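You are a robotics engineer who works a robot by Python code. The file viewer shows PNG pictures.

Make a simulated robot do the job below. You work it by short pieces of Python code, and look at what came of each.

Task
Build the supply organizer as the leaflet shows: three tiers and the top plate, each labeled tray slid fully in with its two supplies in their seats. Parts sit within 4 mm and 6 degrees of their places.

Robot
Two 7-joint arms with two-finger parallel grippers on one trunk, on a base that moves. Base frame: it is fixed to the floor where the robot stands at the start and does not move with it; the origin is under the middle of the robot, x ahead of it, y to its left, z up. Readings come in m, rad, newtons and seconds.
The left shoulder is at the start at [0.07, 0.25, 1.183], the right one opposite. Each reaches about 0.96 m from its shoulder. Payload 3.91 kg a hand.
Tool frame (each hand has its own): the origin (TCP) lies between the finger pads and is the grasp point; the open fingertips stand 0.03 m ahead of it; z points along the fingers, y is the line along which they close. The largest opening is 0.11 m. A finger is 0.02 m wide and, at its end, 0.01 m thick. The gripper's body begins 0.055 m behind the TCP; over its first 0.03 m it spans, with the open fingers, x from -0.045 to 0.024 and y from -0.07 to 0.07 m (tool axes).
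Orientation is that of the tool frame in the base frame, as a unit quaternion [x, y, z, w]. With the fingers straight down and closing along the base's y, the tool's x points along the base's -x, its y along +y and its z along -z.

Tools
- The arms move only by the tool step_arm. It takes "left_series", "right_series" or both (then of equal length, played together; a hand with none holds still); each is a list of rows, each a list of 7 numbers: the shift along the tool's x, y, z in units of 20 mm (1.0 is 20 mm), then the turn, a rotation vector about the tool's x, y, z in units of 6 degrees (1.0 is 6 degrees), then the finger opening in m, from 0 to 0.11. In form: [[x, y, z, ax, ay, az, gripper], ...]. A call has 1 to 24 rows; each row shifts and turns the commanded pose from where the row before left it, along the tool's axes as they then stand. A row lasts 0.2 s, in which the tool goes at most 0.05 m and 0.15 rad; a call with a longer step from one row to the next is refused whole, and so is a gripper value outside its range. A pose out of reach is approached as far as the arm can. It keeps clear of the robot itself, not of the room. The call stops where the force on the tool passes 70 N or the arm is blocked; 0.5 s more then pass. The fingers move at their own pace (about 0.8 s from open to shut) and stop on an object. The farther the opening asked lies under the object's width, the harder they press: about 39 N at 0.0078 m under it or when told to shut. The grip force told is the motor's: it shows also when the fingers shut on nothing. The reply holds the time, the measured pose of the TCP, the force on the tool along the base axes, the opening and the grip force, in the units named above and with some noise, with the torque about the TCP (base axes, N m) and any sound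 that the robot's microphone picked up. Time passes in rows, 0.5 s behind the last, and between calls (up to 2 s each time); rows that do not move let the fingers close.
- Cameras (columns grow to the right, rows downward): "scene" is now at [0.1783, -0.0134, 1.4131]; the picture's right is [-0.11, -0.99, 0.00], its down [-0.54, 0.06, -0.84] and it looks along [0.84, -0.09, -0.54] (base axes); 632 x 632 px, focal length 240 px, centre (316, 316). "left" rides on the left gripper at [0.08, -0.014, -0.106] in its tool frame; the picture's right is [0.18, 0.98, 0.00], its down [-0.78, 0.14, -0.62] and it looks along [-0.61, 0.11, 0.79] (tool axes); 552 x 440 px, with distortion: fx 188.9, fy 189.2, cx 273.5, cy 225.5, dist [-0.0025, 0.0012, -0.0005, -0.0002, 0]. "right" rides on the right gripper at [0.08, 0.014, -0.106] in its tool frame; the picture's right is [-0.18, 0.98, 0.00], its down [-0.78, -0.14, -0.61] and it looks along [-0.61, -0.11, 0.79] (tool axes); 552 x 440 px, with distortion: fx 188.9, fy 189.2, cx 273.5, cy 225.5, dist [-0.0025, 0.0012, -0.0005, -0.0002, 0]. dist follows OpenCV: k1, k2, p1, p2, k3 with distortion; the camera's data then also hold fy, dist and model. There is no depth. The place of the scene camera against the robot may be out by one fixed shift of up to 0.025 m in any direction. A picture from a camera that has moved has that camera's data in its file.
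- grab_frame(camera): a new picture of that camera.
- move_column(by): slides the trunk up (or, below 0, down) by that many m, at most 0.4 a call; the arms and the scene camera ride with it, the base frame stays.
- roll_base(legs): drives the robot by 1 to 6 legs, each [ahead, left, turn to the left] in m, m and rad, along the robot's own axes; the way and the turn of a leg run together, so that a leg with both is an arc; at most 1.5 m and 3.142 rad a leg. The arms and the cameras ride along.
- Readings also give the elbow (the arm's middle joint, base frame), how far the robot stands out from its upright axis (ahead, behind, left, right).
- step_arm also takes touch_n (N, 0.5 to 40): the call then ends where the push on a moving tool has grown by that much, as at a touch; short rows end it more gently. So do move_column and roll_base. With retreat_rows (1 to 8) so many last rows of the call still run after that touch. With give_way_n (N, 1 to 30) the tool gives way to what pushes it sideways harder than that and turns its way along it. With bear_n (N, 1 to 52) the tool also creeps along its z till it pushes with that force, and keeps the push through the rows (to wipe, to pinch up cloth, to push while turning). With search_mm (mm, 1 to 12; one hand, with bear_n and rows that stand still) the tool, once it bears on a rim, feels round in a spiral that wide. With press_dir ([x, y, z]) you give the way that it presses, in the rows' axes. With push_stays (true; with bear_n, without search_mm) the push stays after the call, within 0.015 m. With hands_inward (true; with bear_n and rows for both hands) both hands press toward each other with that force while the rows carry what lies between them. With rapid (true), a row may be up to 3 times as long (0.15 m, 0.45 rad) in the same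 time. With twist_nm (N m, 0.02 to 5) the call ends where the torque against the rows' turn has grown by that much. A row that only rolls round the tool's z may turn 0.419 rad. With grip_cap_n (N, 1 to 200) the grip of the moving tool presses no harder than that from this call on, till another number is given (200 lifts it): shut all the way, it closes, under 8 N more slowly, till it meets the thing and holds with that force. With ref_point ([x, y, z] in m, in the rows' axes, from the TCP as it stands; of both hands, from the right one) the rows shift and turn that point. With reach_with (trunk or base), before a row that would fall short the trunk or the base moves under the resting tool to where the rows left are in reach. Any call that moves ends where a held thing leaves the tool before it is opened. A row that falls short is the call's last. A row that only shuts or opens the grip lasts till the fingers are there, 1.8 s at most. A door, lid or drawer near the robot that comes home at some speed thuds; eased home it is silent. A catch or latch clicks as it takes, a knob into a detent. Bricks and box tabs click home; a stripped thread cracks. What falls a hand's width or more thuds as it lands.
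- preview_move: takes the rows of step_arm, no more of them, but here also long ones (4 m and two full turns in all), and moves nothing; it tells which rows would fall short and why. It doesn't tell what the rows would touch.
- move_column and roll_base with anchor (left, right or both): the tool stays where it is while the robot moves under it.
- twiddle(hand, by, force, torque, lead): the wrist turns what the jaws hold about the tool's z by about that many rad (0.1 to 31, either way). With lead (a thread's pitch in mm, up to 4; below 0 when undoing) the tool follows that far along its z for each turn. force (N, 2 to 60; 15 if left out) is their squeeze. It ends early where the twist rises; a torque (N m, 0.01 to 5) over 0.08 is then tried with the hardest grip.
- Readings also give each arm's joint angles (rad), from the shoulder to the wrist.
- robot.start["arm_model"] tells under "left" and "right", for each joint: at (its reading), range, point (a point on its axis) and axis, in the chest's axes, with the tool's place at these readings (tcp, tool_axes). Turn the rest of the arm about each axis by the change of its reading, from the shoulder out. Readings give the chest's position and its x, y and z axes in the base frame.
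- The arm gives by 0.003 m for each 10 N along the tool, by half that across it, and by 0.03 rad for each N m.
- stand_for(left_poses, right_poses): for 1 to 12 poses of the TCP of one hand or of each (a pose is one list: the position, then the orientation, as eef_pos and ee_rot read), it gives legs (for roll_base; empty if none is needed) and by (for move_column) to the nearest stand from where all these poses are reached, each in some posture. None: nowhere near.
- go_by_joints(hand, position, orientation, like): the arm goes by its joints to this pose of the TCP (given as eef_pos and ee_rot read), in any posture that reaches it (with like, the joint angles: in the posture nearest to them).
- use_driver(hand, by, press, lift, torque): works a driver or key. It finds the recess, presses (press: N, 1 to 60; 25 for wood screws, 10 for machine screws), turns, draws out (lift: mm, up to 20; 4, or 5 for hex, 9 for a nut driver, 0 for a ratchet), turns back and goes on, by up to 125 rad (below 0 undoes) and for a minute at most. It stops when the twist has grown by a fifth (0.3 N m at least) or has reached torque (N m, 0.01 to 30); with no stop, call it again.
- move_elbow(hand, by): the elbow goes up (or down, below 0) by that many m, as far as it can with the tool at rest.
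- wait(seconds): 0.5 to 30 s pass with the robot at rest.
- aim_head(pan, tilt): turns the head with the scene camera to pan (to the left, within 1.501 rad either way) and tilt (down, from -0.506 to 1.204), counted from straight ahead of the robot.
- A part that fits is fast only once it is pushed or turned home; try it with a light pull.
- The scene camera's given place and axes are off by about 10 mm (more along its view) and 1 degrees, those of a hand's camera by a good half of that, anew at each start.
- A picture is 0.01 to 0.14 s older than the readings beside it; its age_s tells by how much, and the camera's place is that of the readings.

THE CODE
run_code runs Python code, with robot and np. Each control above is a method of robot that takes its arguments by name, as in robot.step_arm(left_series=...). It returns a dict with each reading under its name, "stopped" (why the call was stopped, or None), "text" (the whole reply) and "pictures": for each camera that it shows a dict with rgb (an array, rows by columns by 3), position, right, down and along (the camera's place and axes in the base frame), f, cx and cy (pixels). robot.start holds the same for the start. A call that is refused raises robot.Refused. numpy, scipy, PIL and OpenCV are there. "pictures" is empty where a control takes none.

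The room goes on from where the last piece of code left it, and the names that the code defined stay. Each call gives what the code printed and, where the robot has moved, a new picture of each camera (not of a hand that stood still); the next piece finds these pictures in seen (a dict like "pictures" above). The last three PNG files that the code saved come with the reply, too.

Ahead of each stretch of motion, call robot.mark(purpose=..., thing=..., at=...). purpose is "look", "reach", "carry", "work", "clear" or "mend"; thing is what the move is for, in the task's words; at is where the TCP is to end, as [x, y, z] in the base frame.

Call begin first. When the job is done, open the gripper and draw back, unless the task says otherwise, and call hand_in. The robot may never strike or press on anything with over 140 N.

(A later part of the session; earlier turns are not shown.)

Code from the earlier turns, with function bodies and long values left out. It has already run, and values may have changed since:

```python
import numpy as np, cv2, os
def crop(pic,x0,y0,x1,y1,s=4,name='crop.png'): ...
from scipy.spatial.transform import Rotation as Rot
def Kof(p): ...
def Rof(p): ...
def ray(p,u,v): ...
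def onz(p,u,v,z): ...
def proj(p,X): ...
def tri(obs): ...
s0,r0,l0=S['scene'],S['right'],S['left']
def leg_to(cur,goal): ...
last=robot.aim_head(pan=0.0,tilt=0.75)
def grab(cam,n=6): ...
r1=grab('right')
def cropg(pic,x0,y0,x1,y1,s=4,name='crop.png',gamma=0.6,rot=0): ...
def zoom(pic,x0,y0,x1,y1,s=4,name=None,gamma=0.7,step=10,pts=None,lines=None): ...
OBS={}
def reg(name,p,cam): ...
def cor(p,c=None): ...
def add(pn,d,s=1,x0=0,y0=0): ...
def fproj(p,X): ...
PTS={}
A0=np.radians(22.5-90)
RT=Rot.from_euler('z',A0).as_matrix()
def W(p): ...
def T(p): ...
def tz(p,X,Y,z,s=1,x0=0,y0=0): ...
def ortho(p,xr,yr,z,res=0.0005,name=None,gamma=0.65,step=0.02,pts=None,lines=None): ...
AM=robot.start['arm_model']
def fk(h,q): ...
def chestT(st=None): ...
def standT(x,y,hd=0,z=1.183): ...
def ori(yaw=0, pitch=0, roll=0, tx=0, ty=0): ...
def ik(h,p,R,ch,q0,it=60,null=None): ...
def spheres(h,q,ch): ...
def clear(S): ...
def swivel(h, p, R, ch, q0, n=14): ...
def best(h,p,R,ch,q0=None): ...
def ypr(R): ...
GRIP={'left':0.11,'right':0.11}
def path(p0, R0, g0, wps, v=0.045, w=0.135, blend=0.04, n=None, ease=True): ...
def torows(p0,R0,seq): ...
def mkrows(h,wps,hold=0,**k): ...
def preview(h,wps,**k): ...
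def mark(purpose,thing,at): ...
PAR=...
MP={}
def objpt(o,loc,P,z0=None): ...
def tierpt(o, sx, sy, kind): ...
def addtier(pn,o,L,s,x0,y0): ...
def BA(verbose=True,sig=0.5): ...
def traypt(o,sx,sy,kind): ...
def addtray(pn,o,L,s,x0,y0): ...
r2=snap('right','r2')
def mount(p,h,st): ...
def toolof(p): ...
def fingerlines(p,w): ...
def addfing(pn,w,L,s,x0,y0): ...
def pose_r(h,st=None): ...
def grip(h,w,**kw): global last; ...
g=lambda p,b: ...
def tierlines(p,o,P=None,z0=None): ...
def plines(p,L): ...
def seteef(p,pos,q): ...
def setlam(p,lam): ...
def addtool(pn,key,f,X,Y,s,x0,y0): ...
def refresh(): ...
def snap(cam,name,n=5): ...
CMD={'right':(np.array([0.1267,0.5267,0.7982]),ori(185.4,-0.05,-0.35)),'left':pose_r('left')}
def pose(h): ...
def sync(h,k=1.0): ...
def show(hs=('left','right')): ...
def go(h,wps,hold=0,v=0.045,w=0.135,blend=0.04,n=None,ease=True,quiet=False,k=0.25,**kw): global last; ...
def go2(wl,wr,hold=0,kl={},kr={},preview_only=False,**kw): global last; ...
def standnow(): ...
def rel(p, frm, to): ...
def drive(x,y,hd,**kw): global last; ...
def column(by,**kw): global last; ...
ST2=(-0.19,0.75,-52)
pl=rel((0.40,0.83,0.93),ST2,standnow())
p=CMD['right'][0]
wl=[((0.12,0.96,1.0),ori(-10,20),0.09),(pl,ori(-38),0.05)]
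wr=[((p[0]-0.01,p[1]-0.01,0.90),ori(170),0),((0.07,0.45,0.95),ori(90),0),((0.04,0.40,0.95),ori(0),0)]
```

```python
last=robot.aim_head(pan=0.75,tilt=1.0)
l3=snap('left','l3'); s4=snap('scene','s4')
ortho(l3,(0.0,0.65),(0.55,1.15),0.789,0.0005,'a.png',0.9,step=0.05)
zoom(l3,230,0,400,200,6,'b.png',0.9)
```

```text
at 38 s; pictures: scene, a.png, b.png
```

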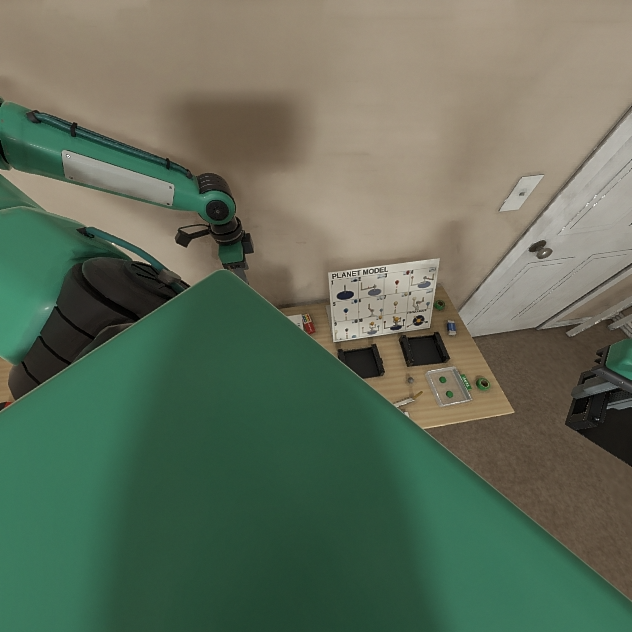

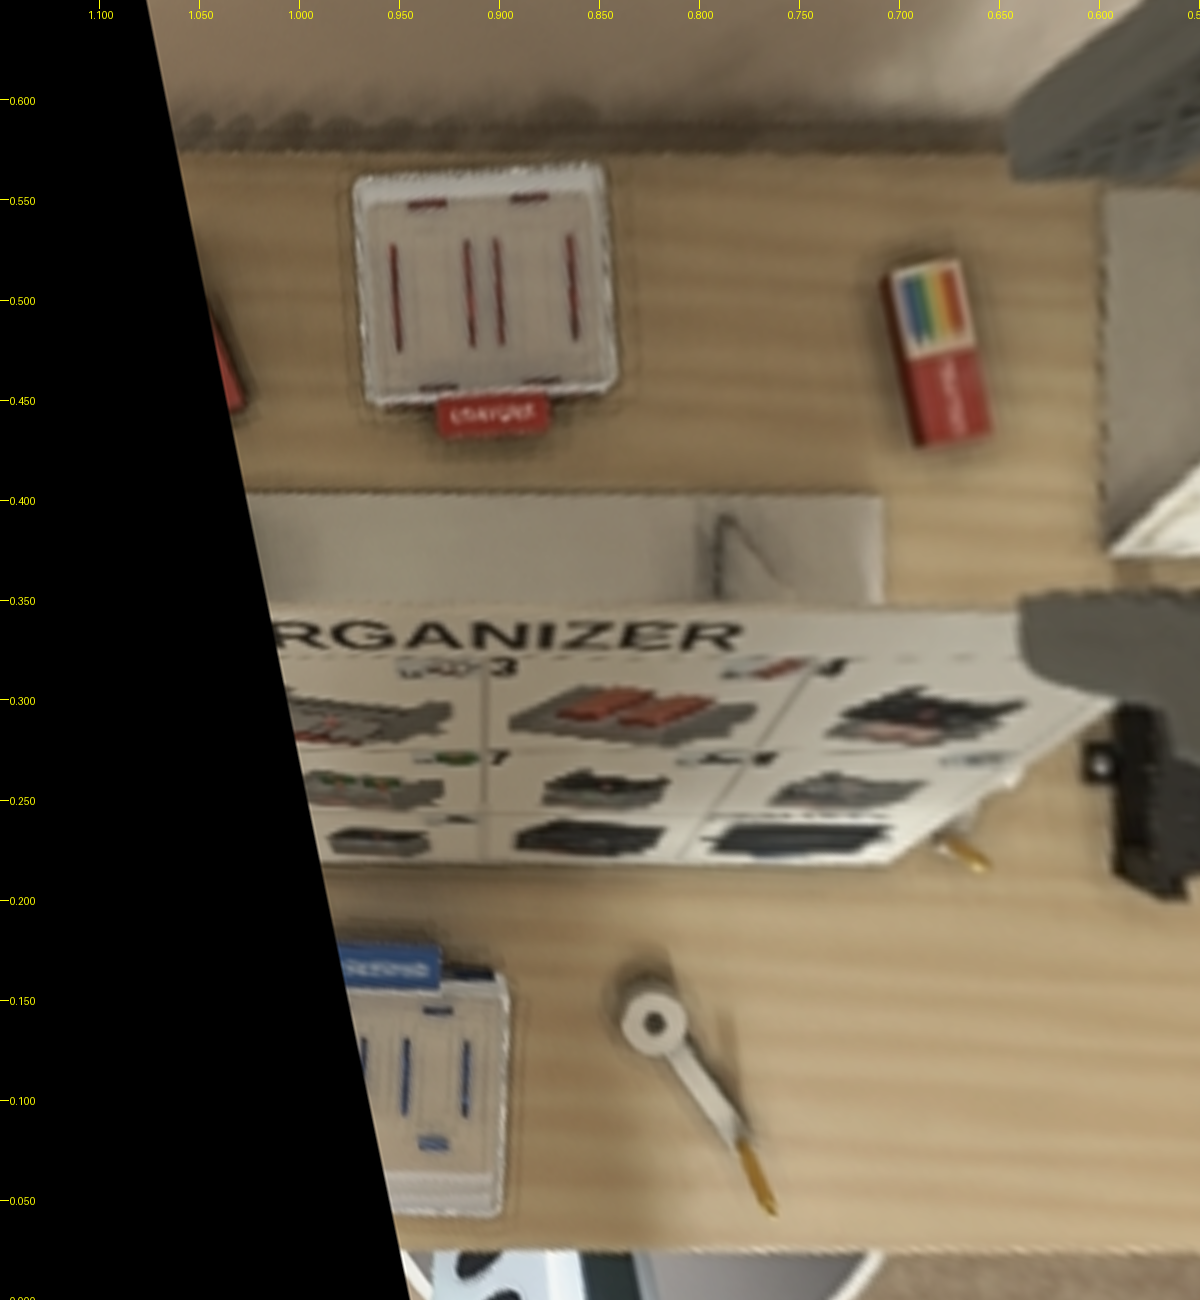

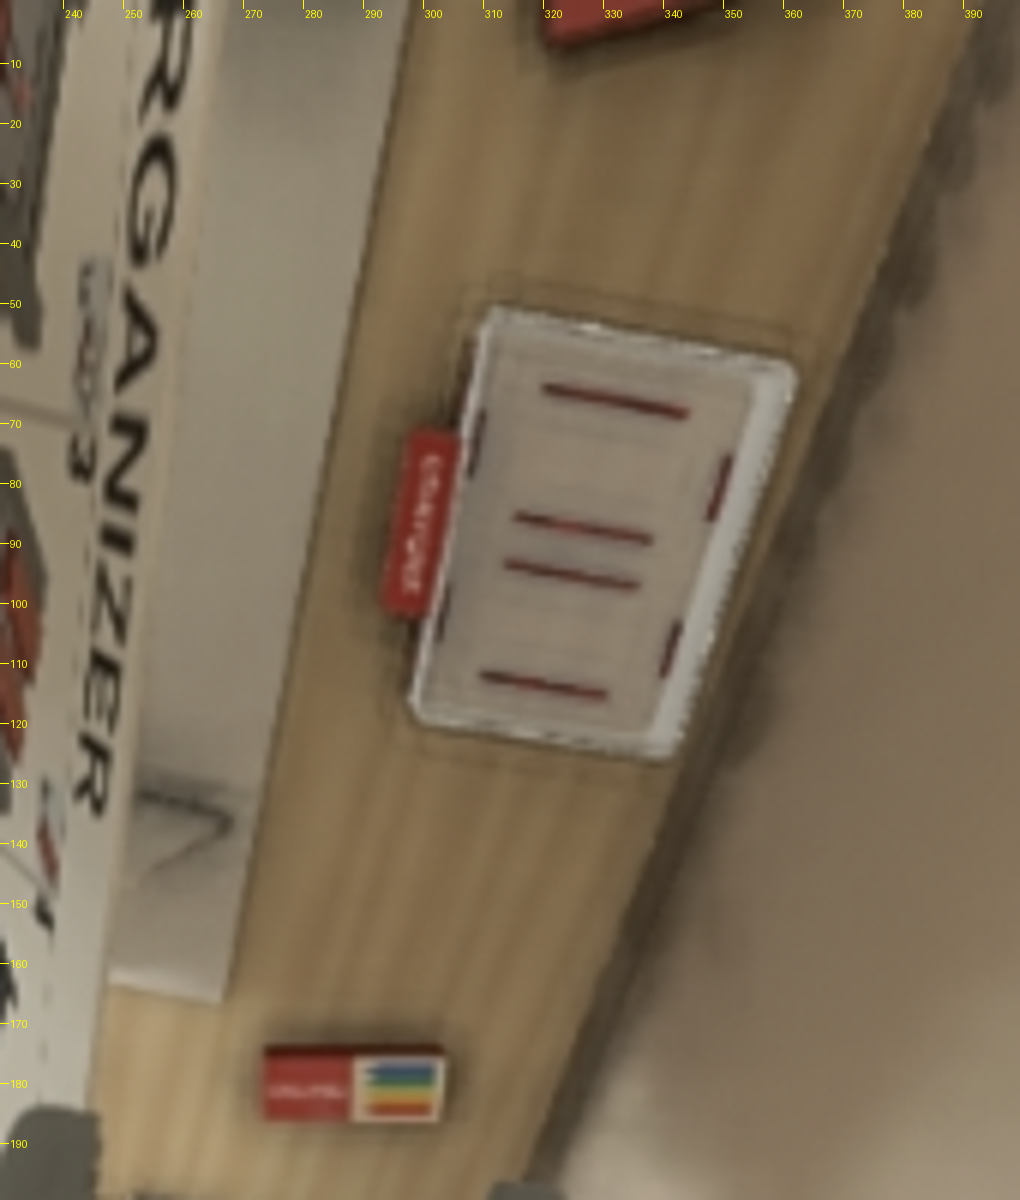

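```python
def ony(p,X,Y,y,s=1,x0=0,y0=0,ax=1):
    if s!=1: X,Y=X/s-.5+x0,Y/s-.5+y0
    o,d=ray(cor(p),X,Y); o=T(o); d=d@RT; return o+d*(y-o[ax])/d[ax]
print('foot',tz(l3,233,822,0.764,6,230,0), tz(r1,1480,702,0.764,3))
for uv in [(1480,702),(1540,595),(1655,775),(1560,735)]: print(ony(r1,*uv,0.795,3))
for uv in [(470,457),(432,368)]: print('s0',ony(s0,*uv,0.795,4,170,190))
for uv in [(215,10),(130,800),(90,1100)]: print('top edge',tz(l3,*uv,1.027,6,230,0))
print('lfTR',T(PTS['lfTR']))
PAR.update(C_x=0.507,C_y=0.907,C_a=0.06)
addtray('l3','C',[(-1,1,'t',490,305),(-1,-1,'t',403,720),(1,1,'t',800,365),(1,-1,'t',675,764),(-1,1,'tab',412,425),(-1,-1,'tab',378,613)],6,230,0)
add('l3',dict(lugL=(203,199.5),hubC=(164.3,99)))
zoom(l3,90,0,260,260,5,'a.png',0.8,pts=fproj(cor(l3),[PTS[k] for k in ['lugL','hubC','lfBR','bFR','bNR','plBL','lfTR']])); zoom(s0,250,230,320,330,10,'b.png',0.9)
```

```text
foot [0.3933 0.7831 0.764 ] [0.3892 0.7827 0.764 ]
[0.3994 0.795  0.7548]
[0.3119 0.795  0.7488]
[0.3743 0.795  0.8497]
[0.3861 0.795  0.804 ]
s0 [0.4017 0.795  0.7551]
s0 [0.3616 0.795  0.8995]
top edge [0.3632 0.9662 1.027 ]
top edge [0.3646 0.8428 1.027 ]
top edge [0.3635 0.7656 1.027 ]
lfTR [0.3616 0.6971 1.0249]
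at 38 s; pictures: a.png, b.png
```

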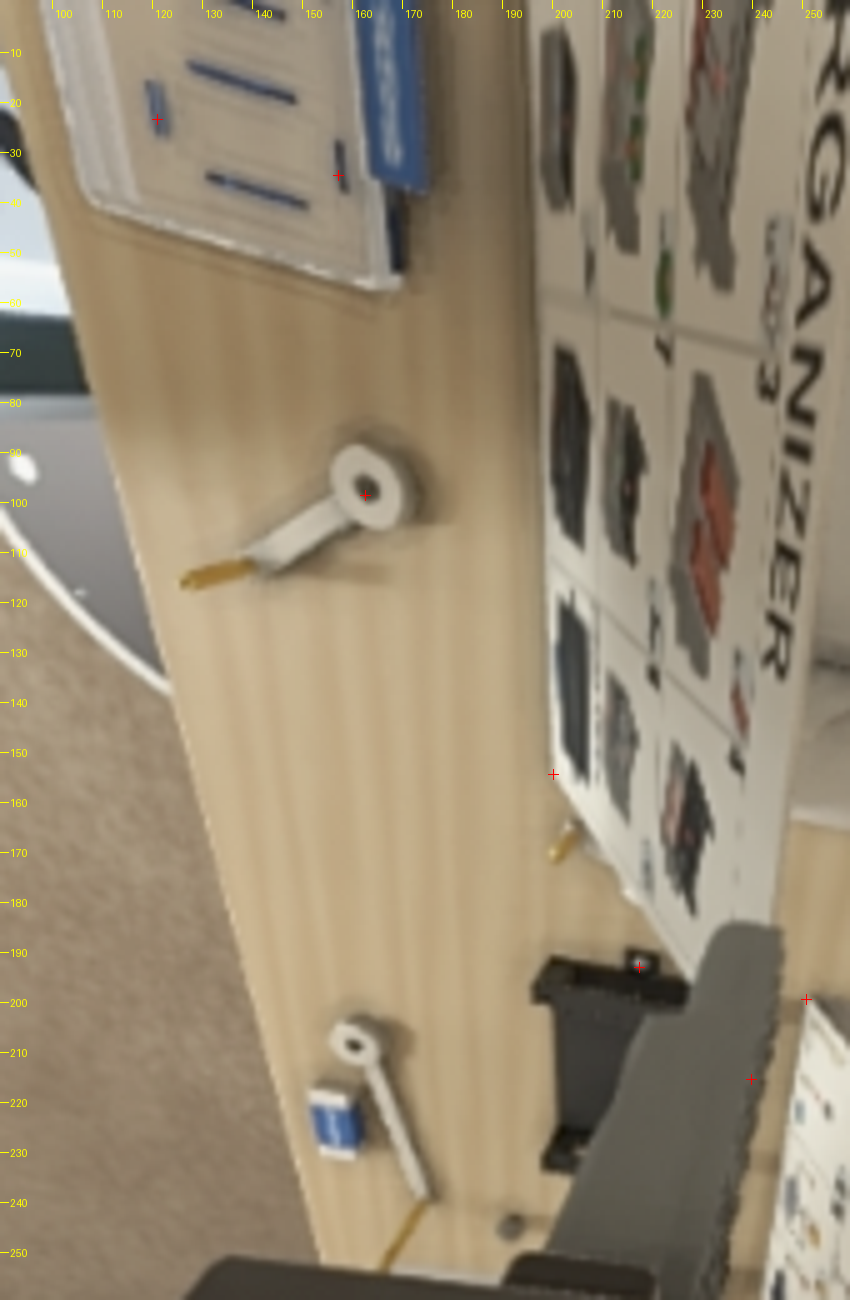

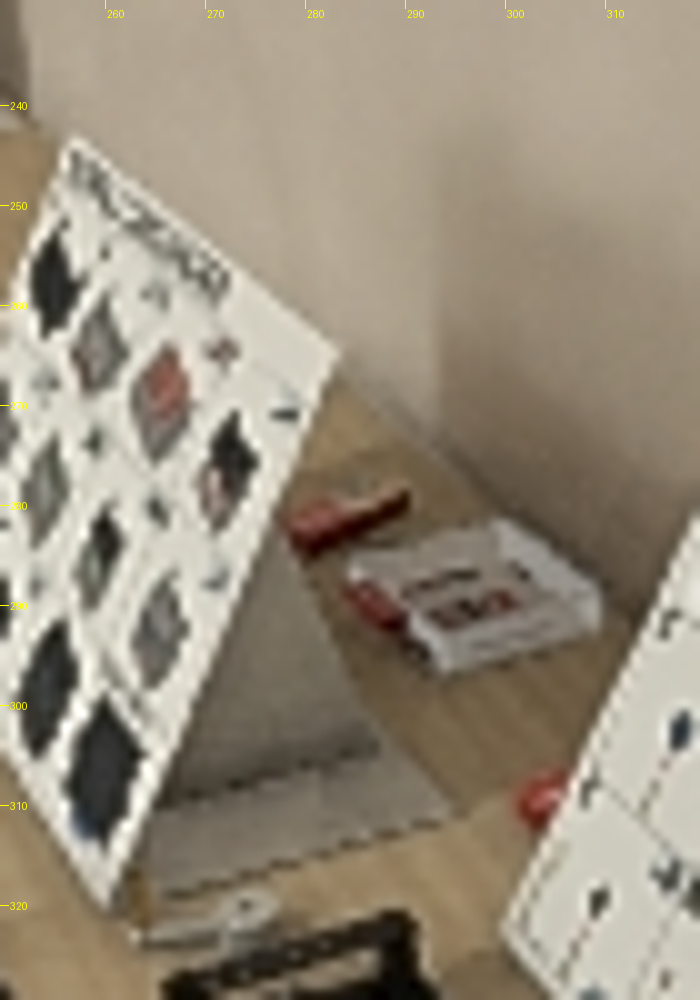

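```python
del OBS['lugL']['l3'],OBS['hubC']['l3']
add('l3',dict(lugL=(641,962),hubC=(367,490),bNR=(158,108),bFR=(341,166)),5,90,0)
addtray('s0','C',[(1,1,'t',505,520),(1,-1,'t',603,590),(-1,-1,'b',440,673)],10,250,230)
BA()
gp=objpt('C',(-0.055-0.009,0.012,0),PAR); ya=np.degrees(PAR['C_a']); print(gp,ya)
mark('reach','red tray',(gp[0],gp[1],0.807))
go('left',[((0.475,0.91,1.13),ori(-90+ya),0.05),((0.478,0.915,0.93),None,0.046)],hold=1)
l4=snap('left','l4')
```

```text
scene [-0.0094 -0.0023  0.0006  0.001  -0.0169  0.0127] +- [0.0053 0.0031 0.0021 0.0031 0.0029 0.0025]
left [-0.0025 -0.0007  0.0072 -0.0031 -0.0042  0.0004] +- [0.0006 0.0009 0.0013 0.0026 0.0019 0.002 ]
right [-0.0001  0.002   0.0067  0.0054  0.0064  0.002 ] +- [0.0004 0.0007 0.0011 0.0021 0.0013 0.0015]
zt=0.7607(1.3) tW=0.1542(0.3) tD=0.1183(0.4) tH=0.0400(0.4) tw=0.0128(0.2) tf=0.0014(0.7) lip=0.0066(0.3) lipx=0.0115(0.2) B_x=0.2622(0.4) B_y=0.4973(0.4) B_a=0.0023(2.3) A_x=0.0941(0.4) A_y=0.6321(0.4) A_a=3.2135(2.4) c1x=0.0050(0.9) c1y=0.0063(1.5) yW=0.1252(0.8) yD=0.1109(0.8) yH=0.0280(1.2) tabx=0.0205(0.7) tabw=0.0568(0.7) tabz=0.0251(1.1) G_x=0.1249(0.6) G_y=0.2020(0.7) G_a=1.5950(5.0) E_x=0.0997(0.8) E_y=0.9577(0.8) E_a=3.1126(6.7) fdy=0.0010(0.3) fz=0.0297(1.0) fx=0.0097(0.2) A2_x=0.1226(0.4) A2_y=0.5931(0.4) A2_a=3.2385(2.5) C_x=0.5087(1.1) C_y=0.9056(1.2) C_a=0.0625(7.0)
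l0 rms 0.12 []; l1 rms 0.29 []; l3 rms 0.41 [('C_-1_-1_t', [1.4, -0.2])]; r0 rms 0.28 []; r1 rms 0.42 [('G_-1_1_t', [-0.2, 1.3])]; r2 rms 0.47 [('r2_f-11', [1.5, -0.0])]; r3 rms 0.67 [('erS1', [-1.7, 0.6]), ('B_-1_-1_lip', [1.7, -0.1])]; r5 rms 0.14 []; r6 rms 0.66 [('erS2', [-1.8, 0.2]), ('B_-1_1_to', [0.3, -1.5]), ('A2_-1_-1_lip', [-2.3, 0.6])]; s0 rms 0.28 []; s1 rms 0.35 [('c1', [-1.3, 0.1])]; 
[0.4441 0.9136 0.7607] 3.5819773773277
left p [0.4793 0.9147 0.9315] ypr [-86.37  -0.03  -0.11] err mm [ 1.3 -0.3  1.5] w 0.0468 gf 0.2 F [ 0.5 -0.   0. ] M [ 0.04  0.03 -0.04] q [ 0.32  1.49 -1.35  1.61  1.37 -0.56 -0.39] elb [0.377 1.08  1.437] clr [0.03  0.292 0.035]
t 41.0 stopped None ["left joints allow a turn about the tool's z of: [2.618, -3.316]"] chest [-0.184  0.749  1.485]
at 41 s; pictures: scene, left
```

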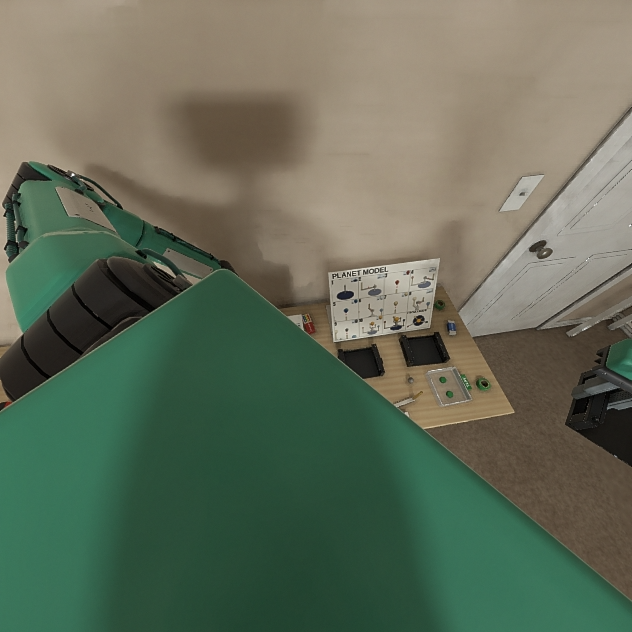

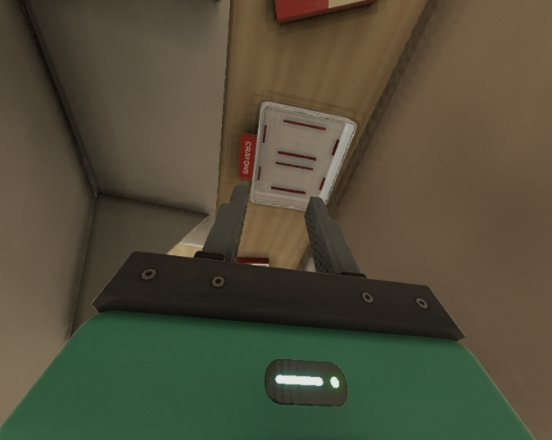

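```python
def traylines(p,o,P=None,z0=None):
    P=P or PAR; D,Wd,H=P['yD']/2,P['yW']/2,P['yH']
    L=[[(-D,Wd,z),(D,Wd,z),(D,-Wd,z),(-D,-Wd,z),(-D,Wd,z)] for z in (0,H)]
    L.append([(-D,P['tabw']/2,P['tabz']),(-D-P['tabx'],P['tabw']/2,P['tabz']),(-D-P['tabx'],-P['tabw']/2,P['tabz']),(-D,-P['tabw']/2,P['tabz'])])
    return plines(p,[[objpt(o,q,P,z0) for q in l] for l in L])
zoom(l4,225,85,370,225,9,'a.png',0.8); zoom(l4,225,85,370,225,9,'b.png',0.8,lines=traylines(l4,'C'))
```

```text
at 41 s; pictures: a.png, b.png
```

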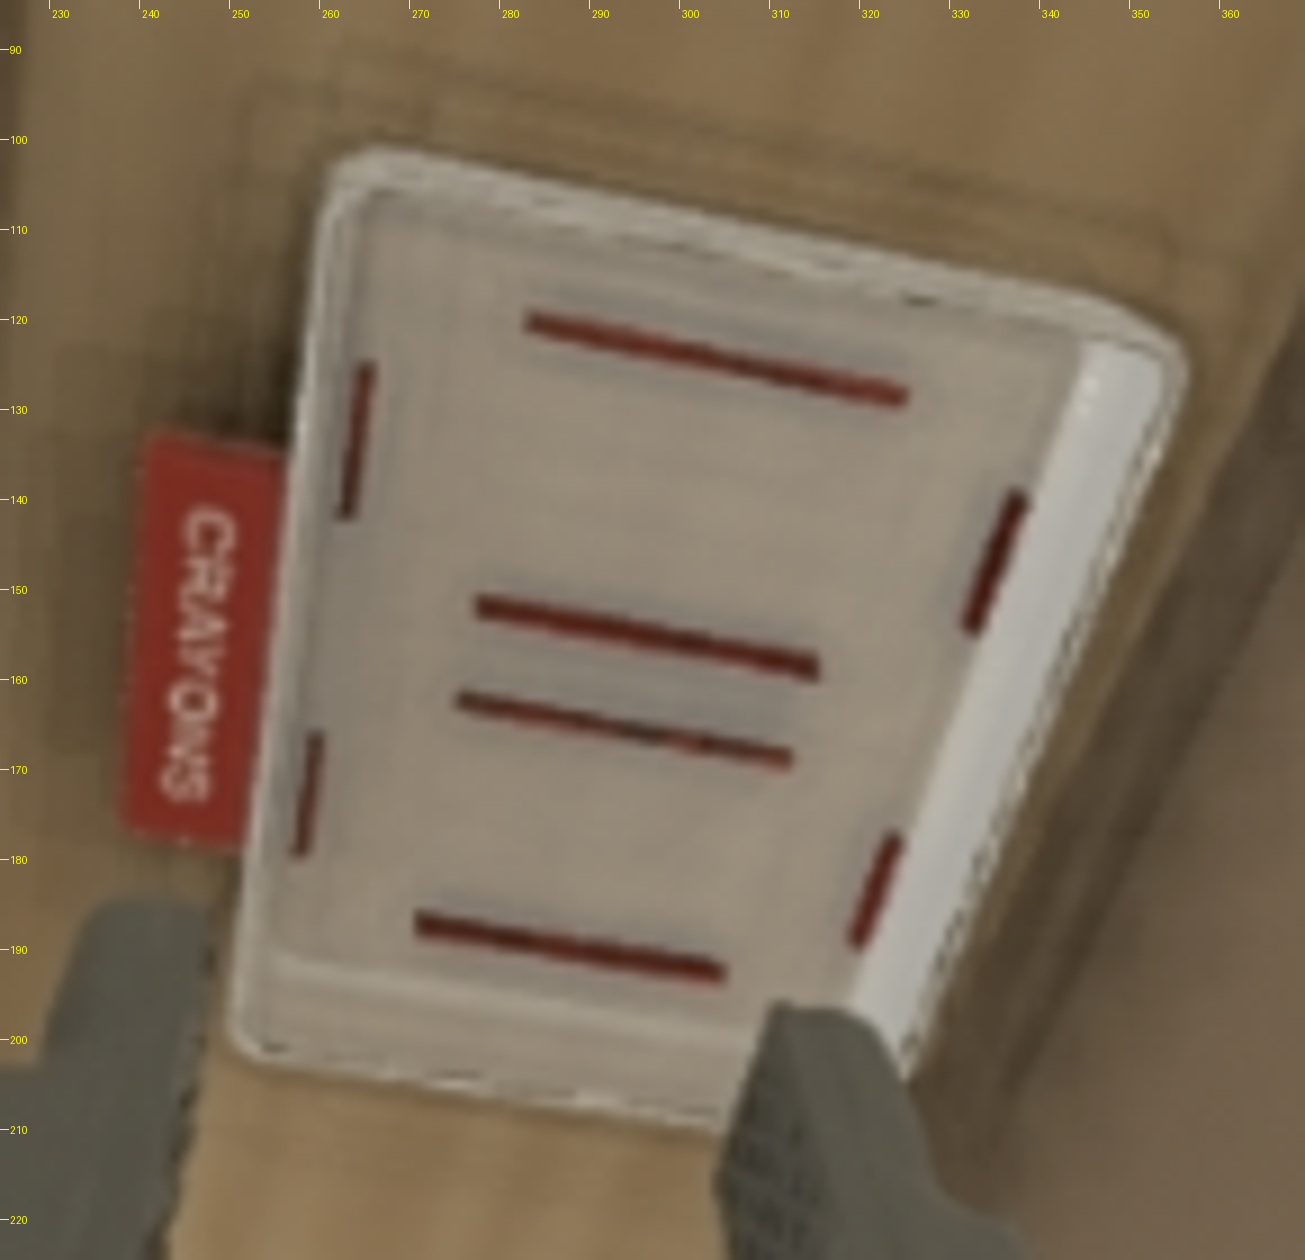

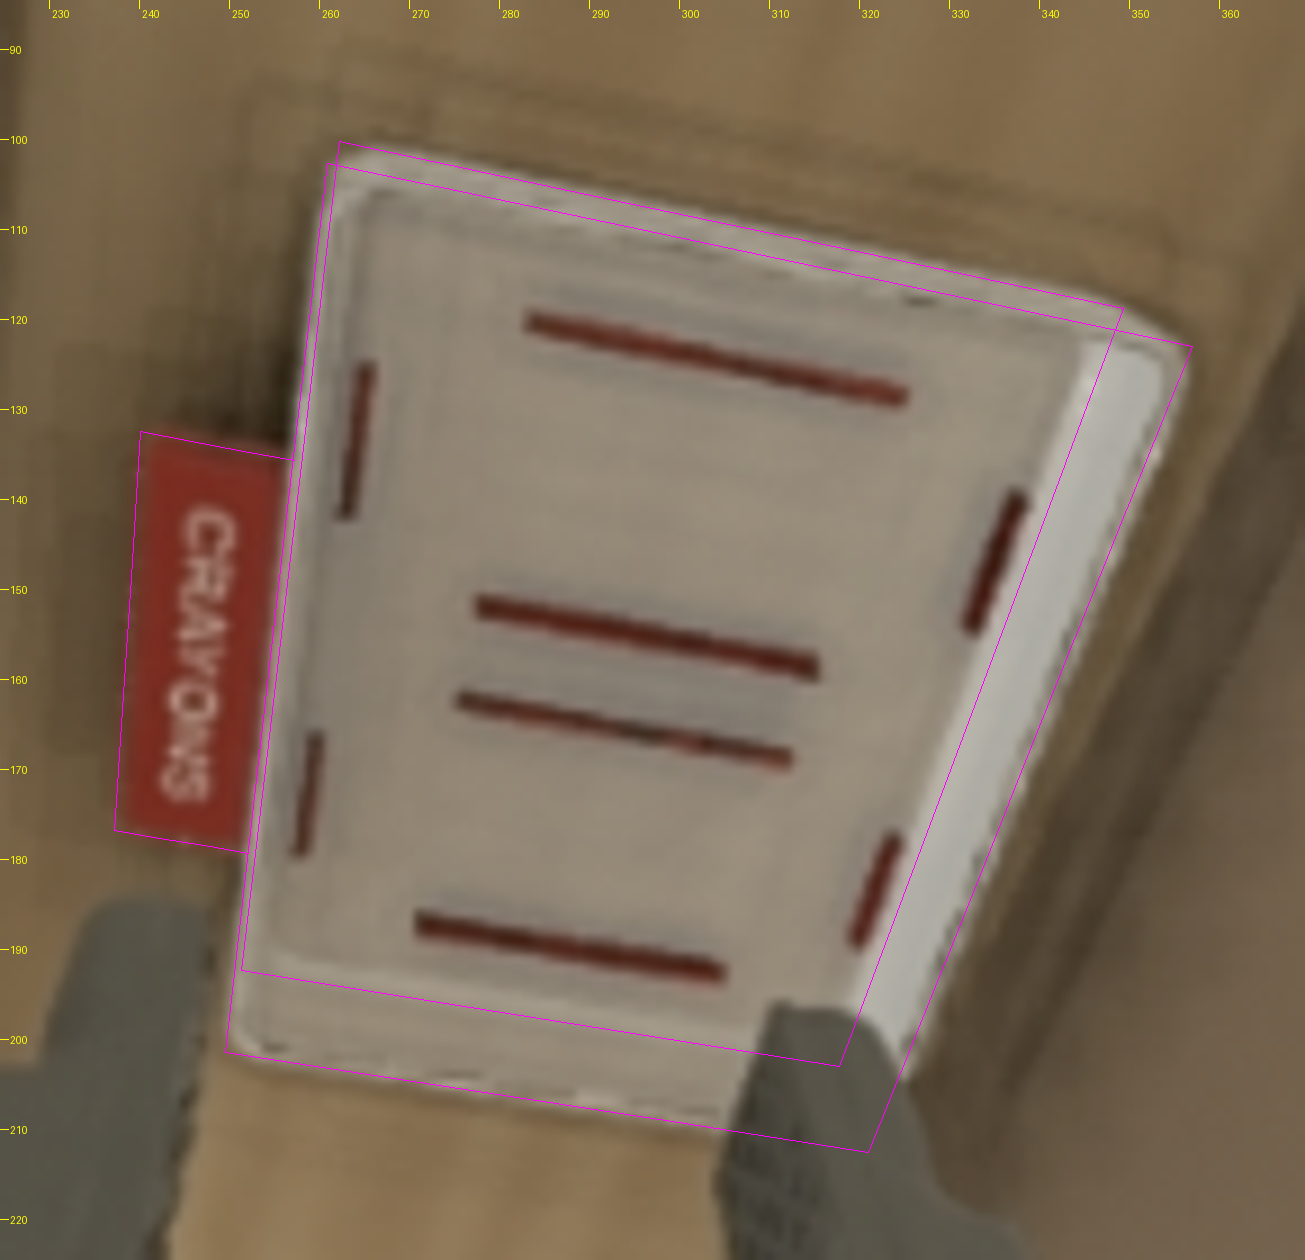

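```python
PAR.update(c_ro=0.046,c_ri=0.0075,c_rl=0.028,c_re=0.048,c_ry=0.027,ribz=0.004)
def ribpt(o,t,kind,sx,sy):
    def f(P):
        loc={'o':(sx*P[t+'_rl'],sy*P[t+'_ro']),'i':(sx*P[t+'_rl'],sy*P[t+'_ri']),'e':(sx*P[t+'_re'],sy*P[t+'_ry'])}[kind]
        return objpt(o,(*loc,P['ribz']),P)
    return f
def addribs(pn,o,t,L,s,x0,y0):
    for kind,sx,sy,X,Y in L:
        k=f'{o}_rib{kind}_{sx}_{sy}'; MP[k]=ribpt(o,t,kind,sx,sy); add(pn,{k:(X,Y)},s,x0,y0)
addribs('l4','C','c',[('o',-1,1,526,320),('o',1,1,908,398),('i',-1,1,476,605),('i',1,1,820,668),('i',-1,-1,457,699),('i',1,-1,793,760),('o',-1,-1,416,923),('o',1,-1,726,974),('e',-1,1,357,441),('e',-1,-1,308,795),('e',1,1,994,562),('e',1,-1,875,890)],9,225,85)
addribs('l3','C','c',[('o',-1,1,543,388),('o',1,1,690,413),('i',-1,1,514,516),('i',1,1,653,540),('i',-1,-1,504,564),('i',1,-1,640,586),('o',-1,-1,481,676),('o',1,-1,608,696),('e',1,1,720,487),('e',1,-1,671,648)],6,230,0)
addtray('l4','C',[(-1,1,'tab',143,425),(-1,-1,'tab',117,838),(-1,-1,'t',224,1058),(1,1,'t',1197,348)],9,225,85)
BA()
gp=objpt('C',(-PAR['yD']/2-PAR['tabx']/2+0.0012,0.016,0),PAR); ya=np.degrees(PAR['C_a']); print(gp,ya)
go('left',[((0.465,gp[1],0.875),ori(-90+ya),0.044),((gp[0],gp[1],0.84),None,0.044),((gp[0],gp[1],0.8065),None,0.044)],v=0.03,blend=0.015,hold=1)
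l5=snap('left','l5')
zoom(l5,180,60,440,290,5,'a.png',0.8,lines=traylines(l5,'C'))
```

```text
scene [-0.0096 -0.002   0.0004  0.0013 -0.0167  0.0126] +- [0.0053 0.0031 0.0021 0.0031 0.0029 0.0025]
left [-0.0026 -0.0007  0.0074 -0.003  -0.0043  0.0005] +- [0.0006 0.0009 0.0013 0.0024 0.0017 0.0018]
right [-0.0001  0.002   0.0067  0.0054  0.0063  0.002 ] +- [0.0004 0.0007 0.0011 0.0021 0.0013 0.0014]
zt=0.7606(1.3) tW=0.1542(0.3) tD=0.1183(0.4) tH=0.0400(0.4) tw=0.0128(0.2) tf=0.0014(0.7) lip=0.0066(0.3) lipx=0.0115(0.2) B_x=0.2623(0.4) B_y=0.4973(0.4) B_a=0.0023(2.2) A_x=0.0941(0.4) A_y=0.6321(0.4) A_a=3.2135(2.4) c1x=0.0050(0.8) c1y=0.0062(1.5) yW=0.1250(0.6) yD=0.1107(0.7) yH=0.0283(1.1) tabx=0.0209(0.5) tabw=0.0573(0.7) tabz=0.0250(1.1) G_x=0.1248(0.6) G_y=0.2021(0.7) G_a=1.5954(5.0) E_x=0.0997(0.7) E_y=0.9576(0.7) E_a=3.1132(6.3) fdy=0.0010(0.3) fz=0.0297(1.0) fx=0.0097(0.2) A2_x=0.1227(0.4) A2_y=0.5931(0.4) A2_a=3.2385(2.5) C_x=0.5094(0.7) C_y=0.9059(0.8) C_a=0.0647(3.5) c_ro=0.0466(0.3) c_ri=0.0075(0.3) c_rl=0.0278(0.3) c_re=0.0485(0.4) c_ry=0.0271(0.4) ribz=0.0026(1.5)
l0 rms 0.12 []; l1 rms 0.29 []; l3 rms 0.36 [('C_-1_-1_t', [1.8, -0.2])]; l4 rms 0.25 []; r0 rms 0.28 []; r1 rms 0.43 [('G_-1_1_t', [-0.2, 1.4])]; r2 rms 0.47 [('r2_f-11', [1.5, -0.0])]; r3 rms 0.67 [('erS1', [-1.7, 0.6]), ('B_-1_-1_lip', [1.7, -0.1])]; r5 rms 0.14 []; r6 rms 0.66 [('erS2', [-1.8, 0.2]), ('B_-1_1_to', [0.3, -1.5]), ('A2_-1_-1_lip', [-2.3, 0.6])]; s0 rms 0.28 []; s1 rms 0.34 [('c1', [-1.3, 0.1])]; 
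[0.4438 0.9176 0.7606] 3.706428771590037
left p [0.4443 0.9172 0.805 ] ypr [-86.37   0.03  -0.36] err mm [ 0.5 -0.5 -1.5] w 0.045 gf 0.1 F [0.  0.3 1. ] M [ 0.05 -0.01 -0.01] q [ 0.27  1.22 -1.44  1.33  1.28 -0.42 -0.35] elb [0.365 1.044 1.336] clr [0.024 0.292 0.071]
t 42.7 stopped None ["left joints allow a turn about the tool's z of: [2.793, -3.491]"] chest [-0.184  0.748  1.487]
at 43 s; pictures: scene, left, a.png
```

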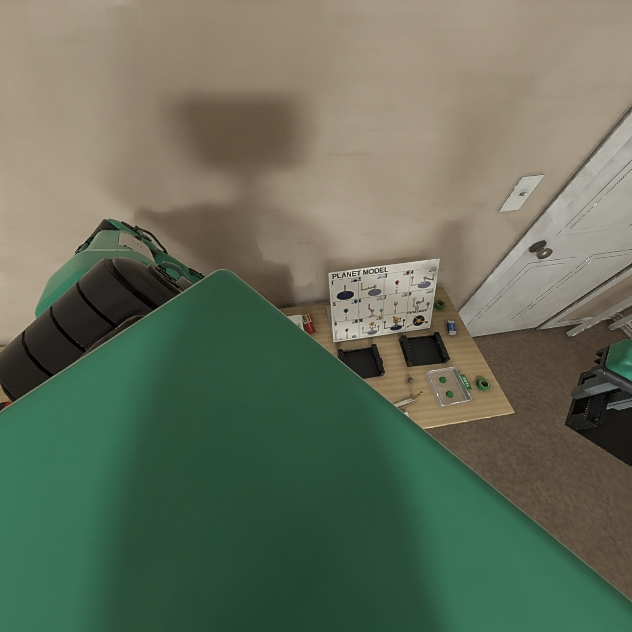

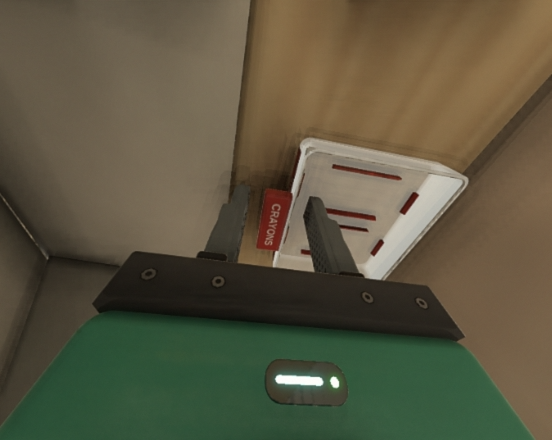

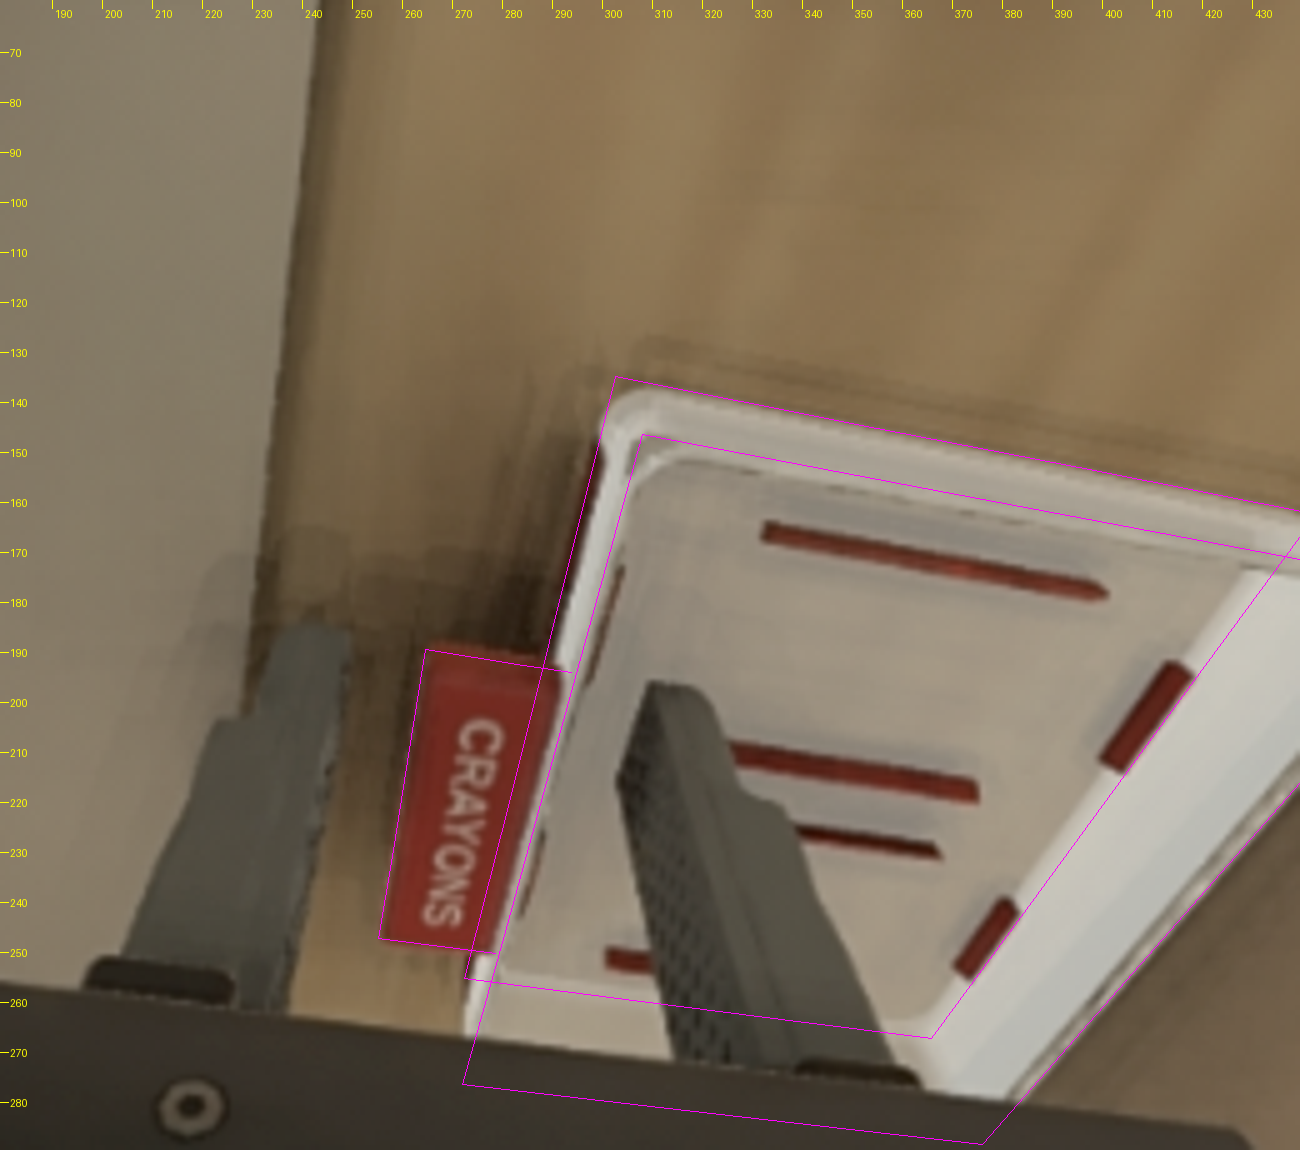

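```python
grip('left',0.0,grip_cap_n=200)
l6=snap('left','l6')
p=CMD['left'][0]
mark('carry','red tray',(0.19,0.513,0.81))
if 0.015<last['left_width']<0.03:
    go('left',[((p[0]+0.004,p[1],0.84),ori(-88),0),((0.460,0.91,0.90),ori(-90),0),((0.460,0.90,1.125),None,0)],v=0.04,blend=0.02)
    l7=snap('left','l7')
    zoom(l6,200,100,490,290,4,'a.png',0.8); zoom(l7,200,100,490,290,4,'b.png',0.8)
```

```text
left p [0.4456 0.9173 0.8044] ypr [-86.37  -0.     0.  ] err mm [ 1.6 -0.2 -1.7] w 0.0218 gf 39.0 F [-0.7 -0.1  1. ] M [-0.01 -0.11  0.01] q [ 0.27  1.22 -1.43  1.34  1.27 -0.42 -0.33] elb [0.372 1.047 1.338] clr [0.024 0.292 0.07 ]
  meanF [-0.17 -0.03  0.27]
t 43.5 stopped None ["left joints allow a turn about the tool's z of: [2.793, -3.491]"] chest [-0.184  0.748  1.487]
left p [0.4597 0.9008 1.124 ] ypr [-89.77  -0.02  -0.11] err mm [-0.3  0.8 -1. ] w 0.0218 gf 39.0 F [ 0.2 -0.2 -1.1] M [ 0.02  0.01 -0.02] q [ 0.47  1.89 -1.25  2.03  1.51 -0.77 -0.44] elb [0.33  1.122 1.583] clr [0.148 0.324 0.057]
t 46.4 stopped None ["left joints allow a turn about the tool's z of: [2.443, -3.316]"] chest [-0.184  0.748  1.486]
at 46 s; pictures: scene, left, a.png, b.png
```

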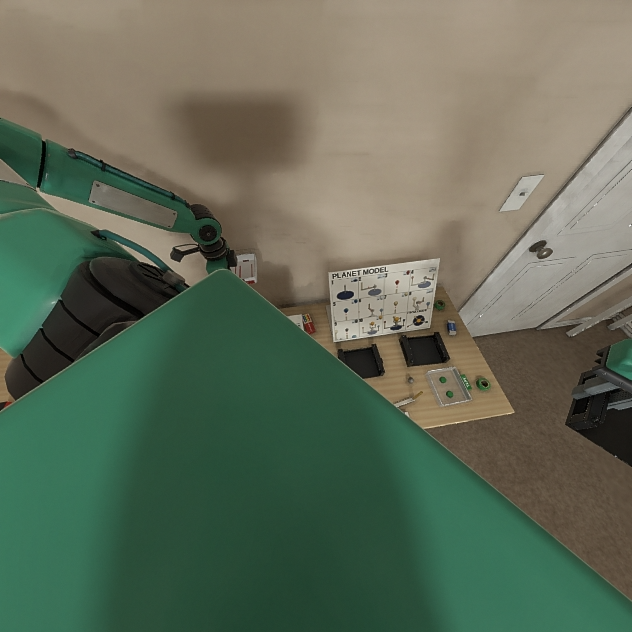

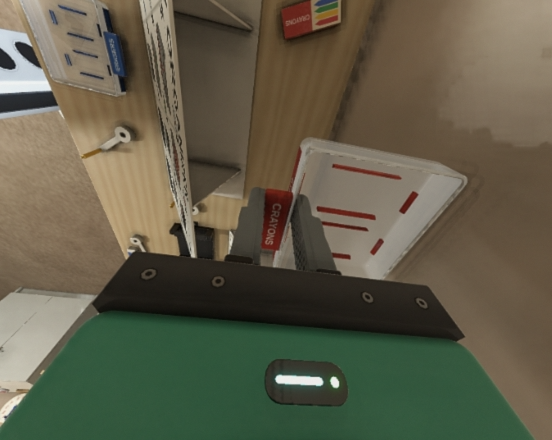

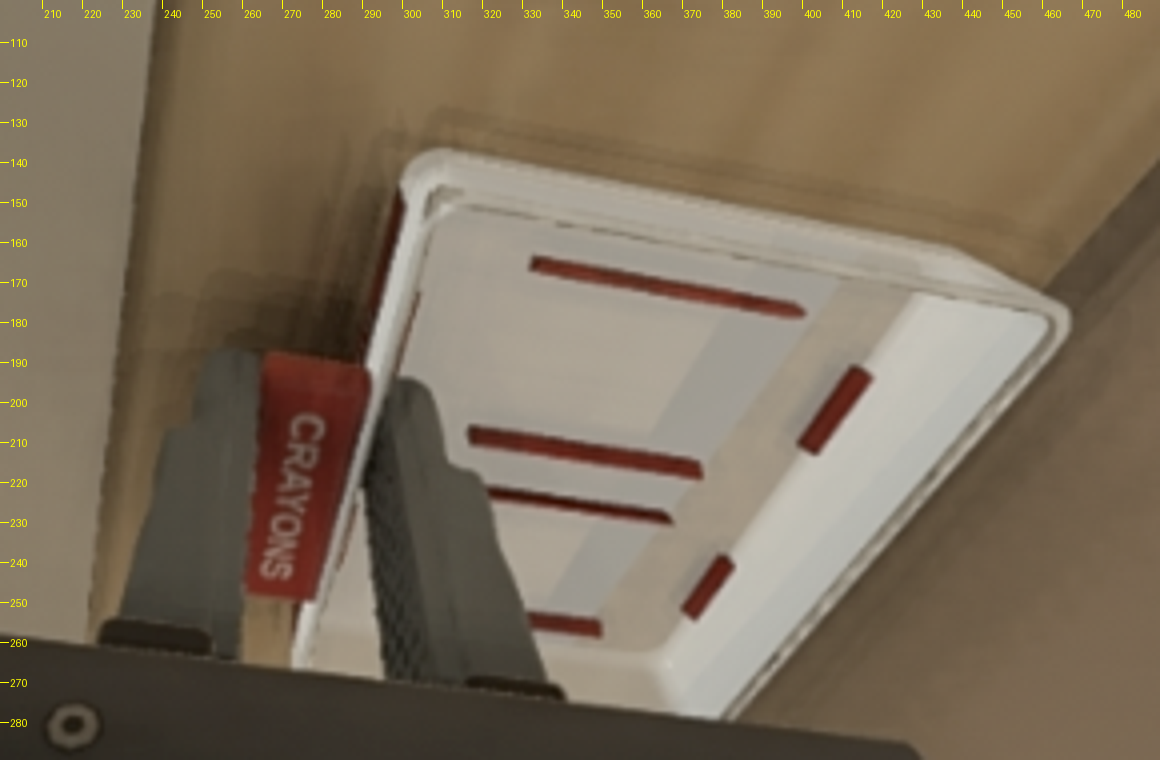

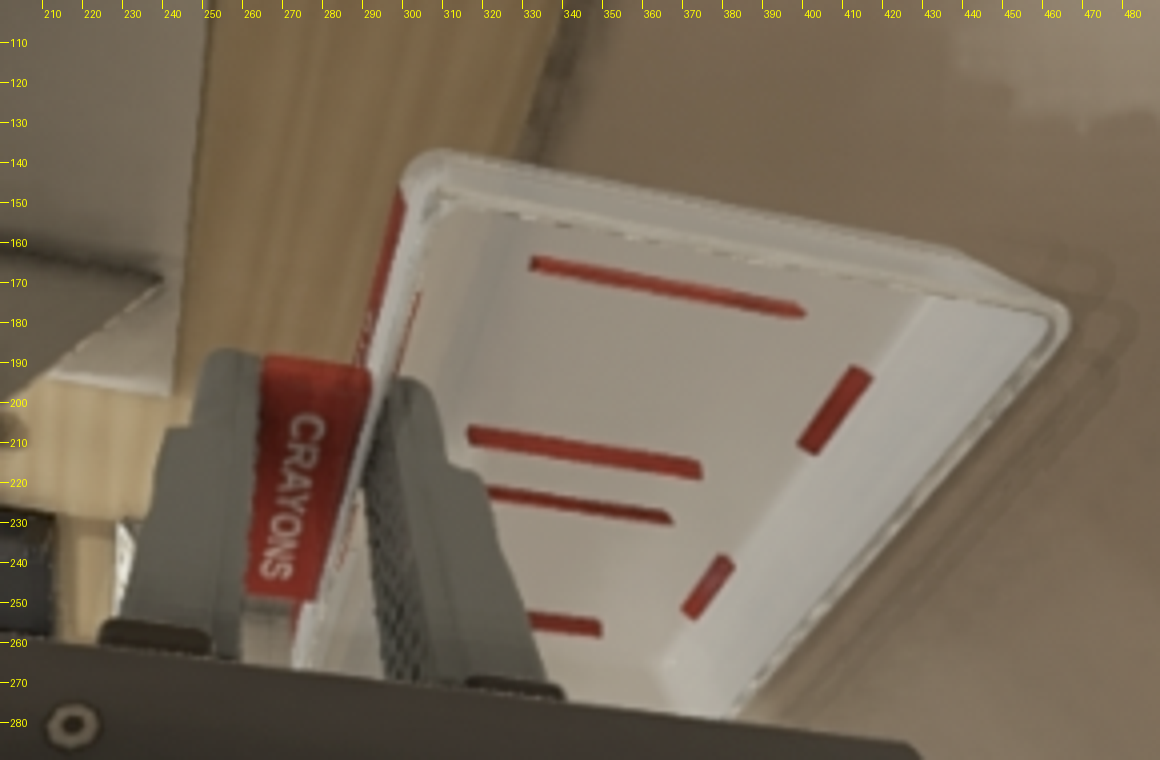

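```python
wp=[((0.21,0.63,1.11),ori(-90),0),((0.078,0.5133,0.90),None,0),((0.078,0.5133,0.830),ori(-89.9),0)]
preview('left',wp,blend=0.06)
go('left',wp,blend=0.06,hold=2)
l8=snap('left','l8')
zoom(l8,200,60,552,300,4.5,'a.png',0.6,lines=tierlines(l8,'B'))
```

```text
17 every row is in reach
left p [0.0777 0.5116 0.8303] ypr [-89.77  -0.02  -0.11] err mm [-0.3 -1.7  0.3] w 0.0218 gf 39.1 F [-0.5  1.  -1.2] M [-0.01  0.04  0.  ] q [ 0.42  0.4  -1.4   1.57  0.5  -1.28  0.58] elb [0.254 0.816 1.146] clr [0.093 0.253 0.278]
  meanF [-0.02 -0.09 -1.02]
t 50.9 stopped None ["left joints allow a turn about the tool's z of: [4.363, -3.316]"] chest [-0.186  0.747  1.485]
at 51 s; pictures: scene, left, a.png
```

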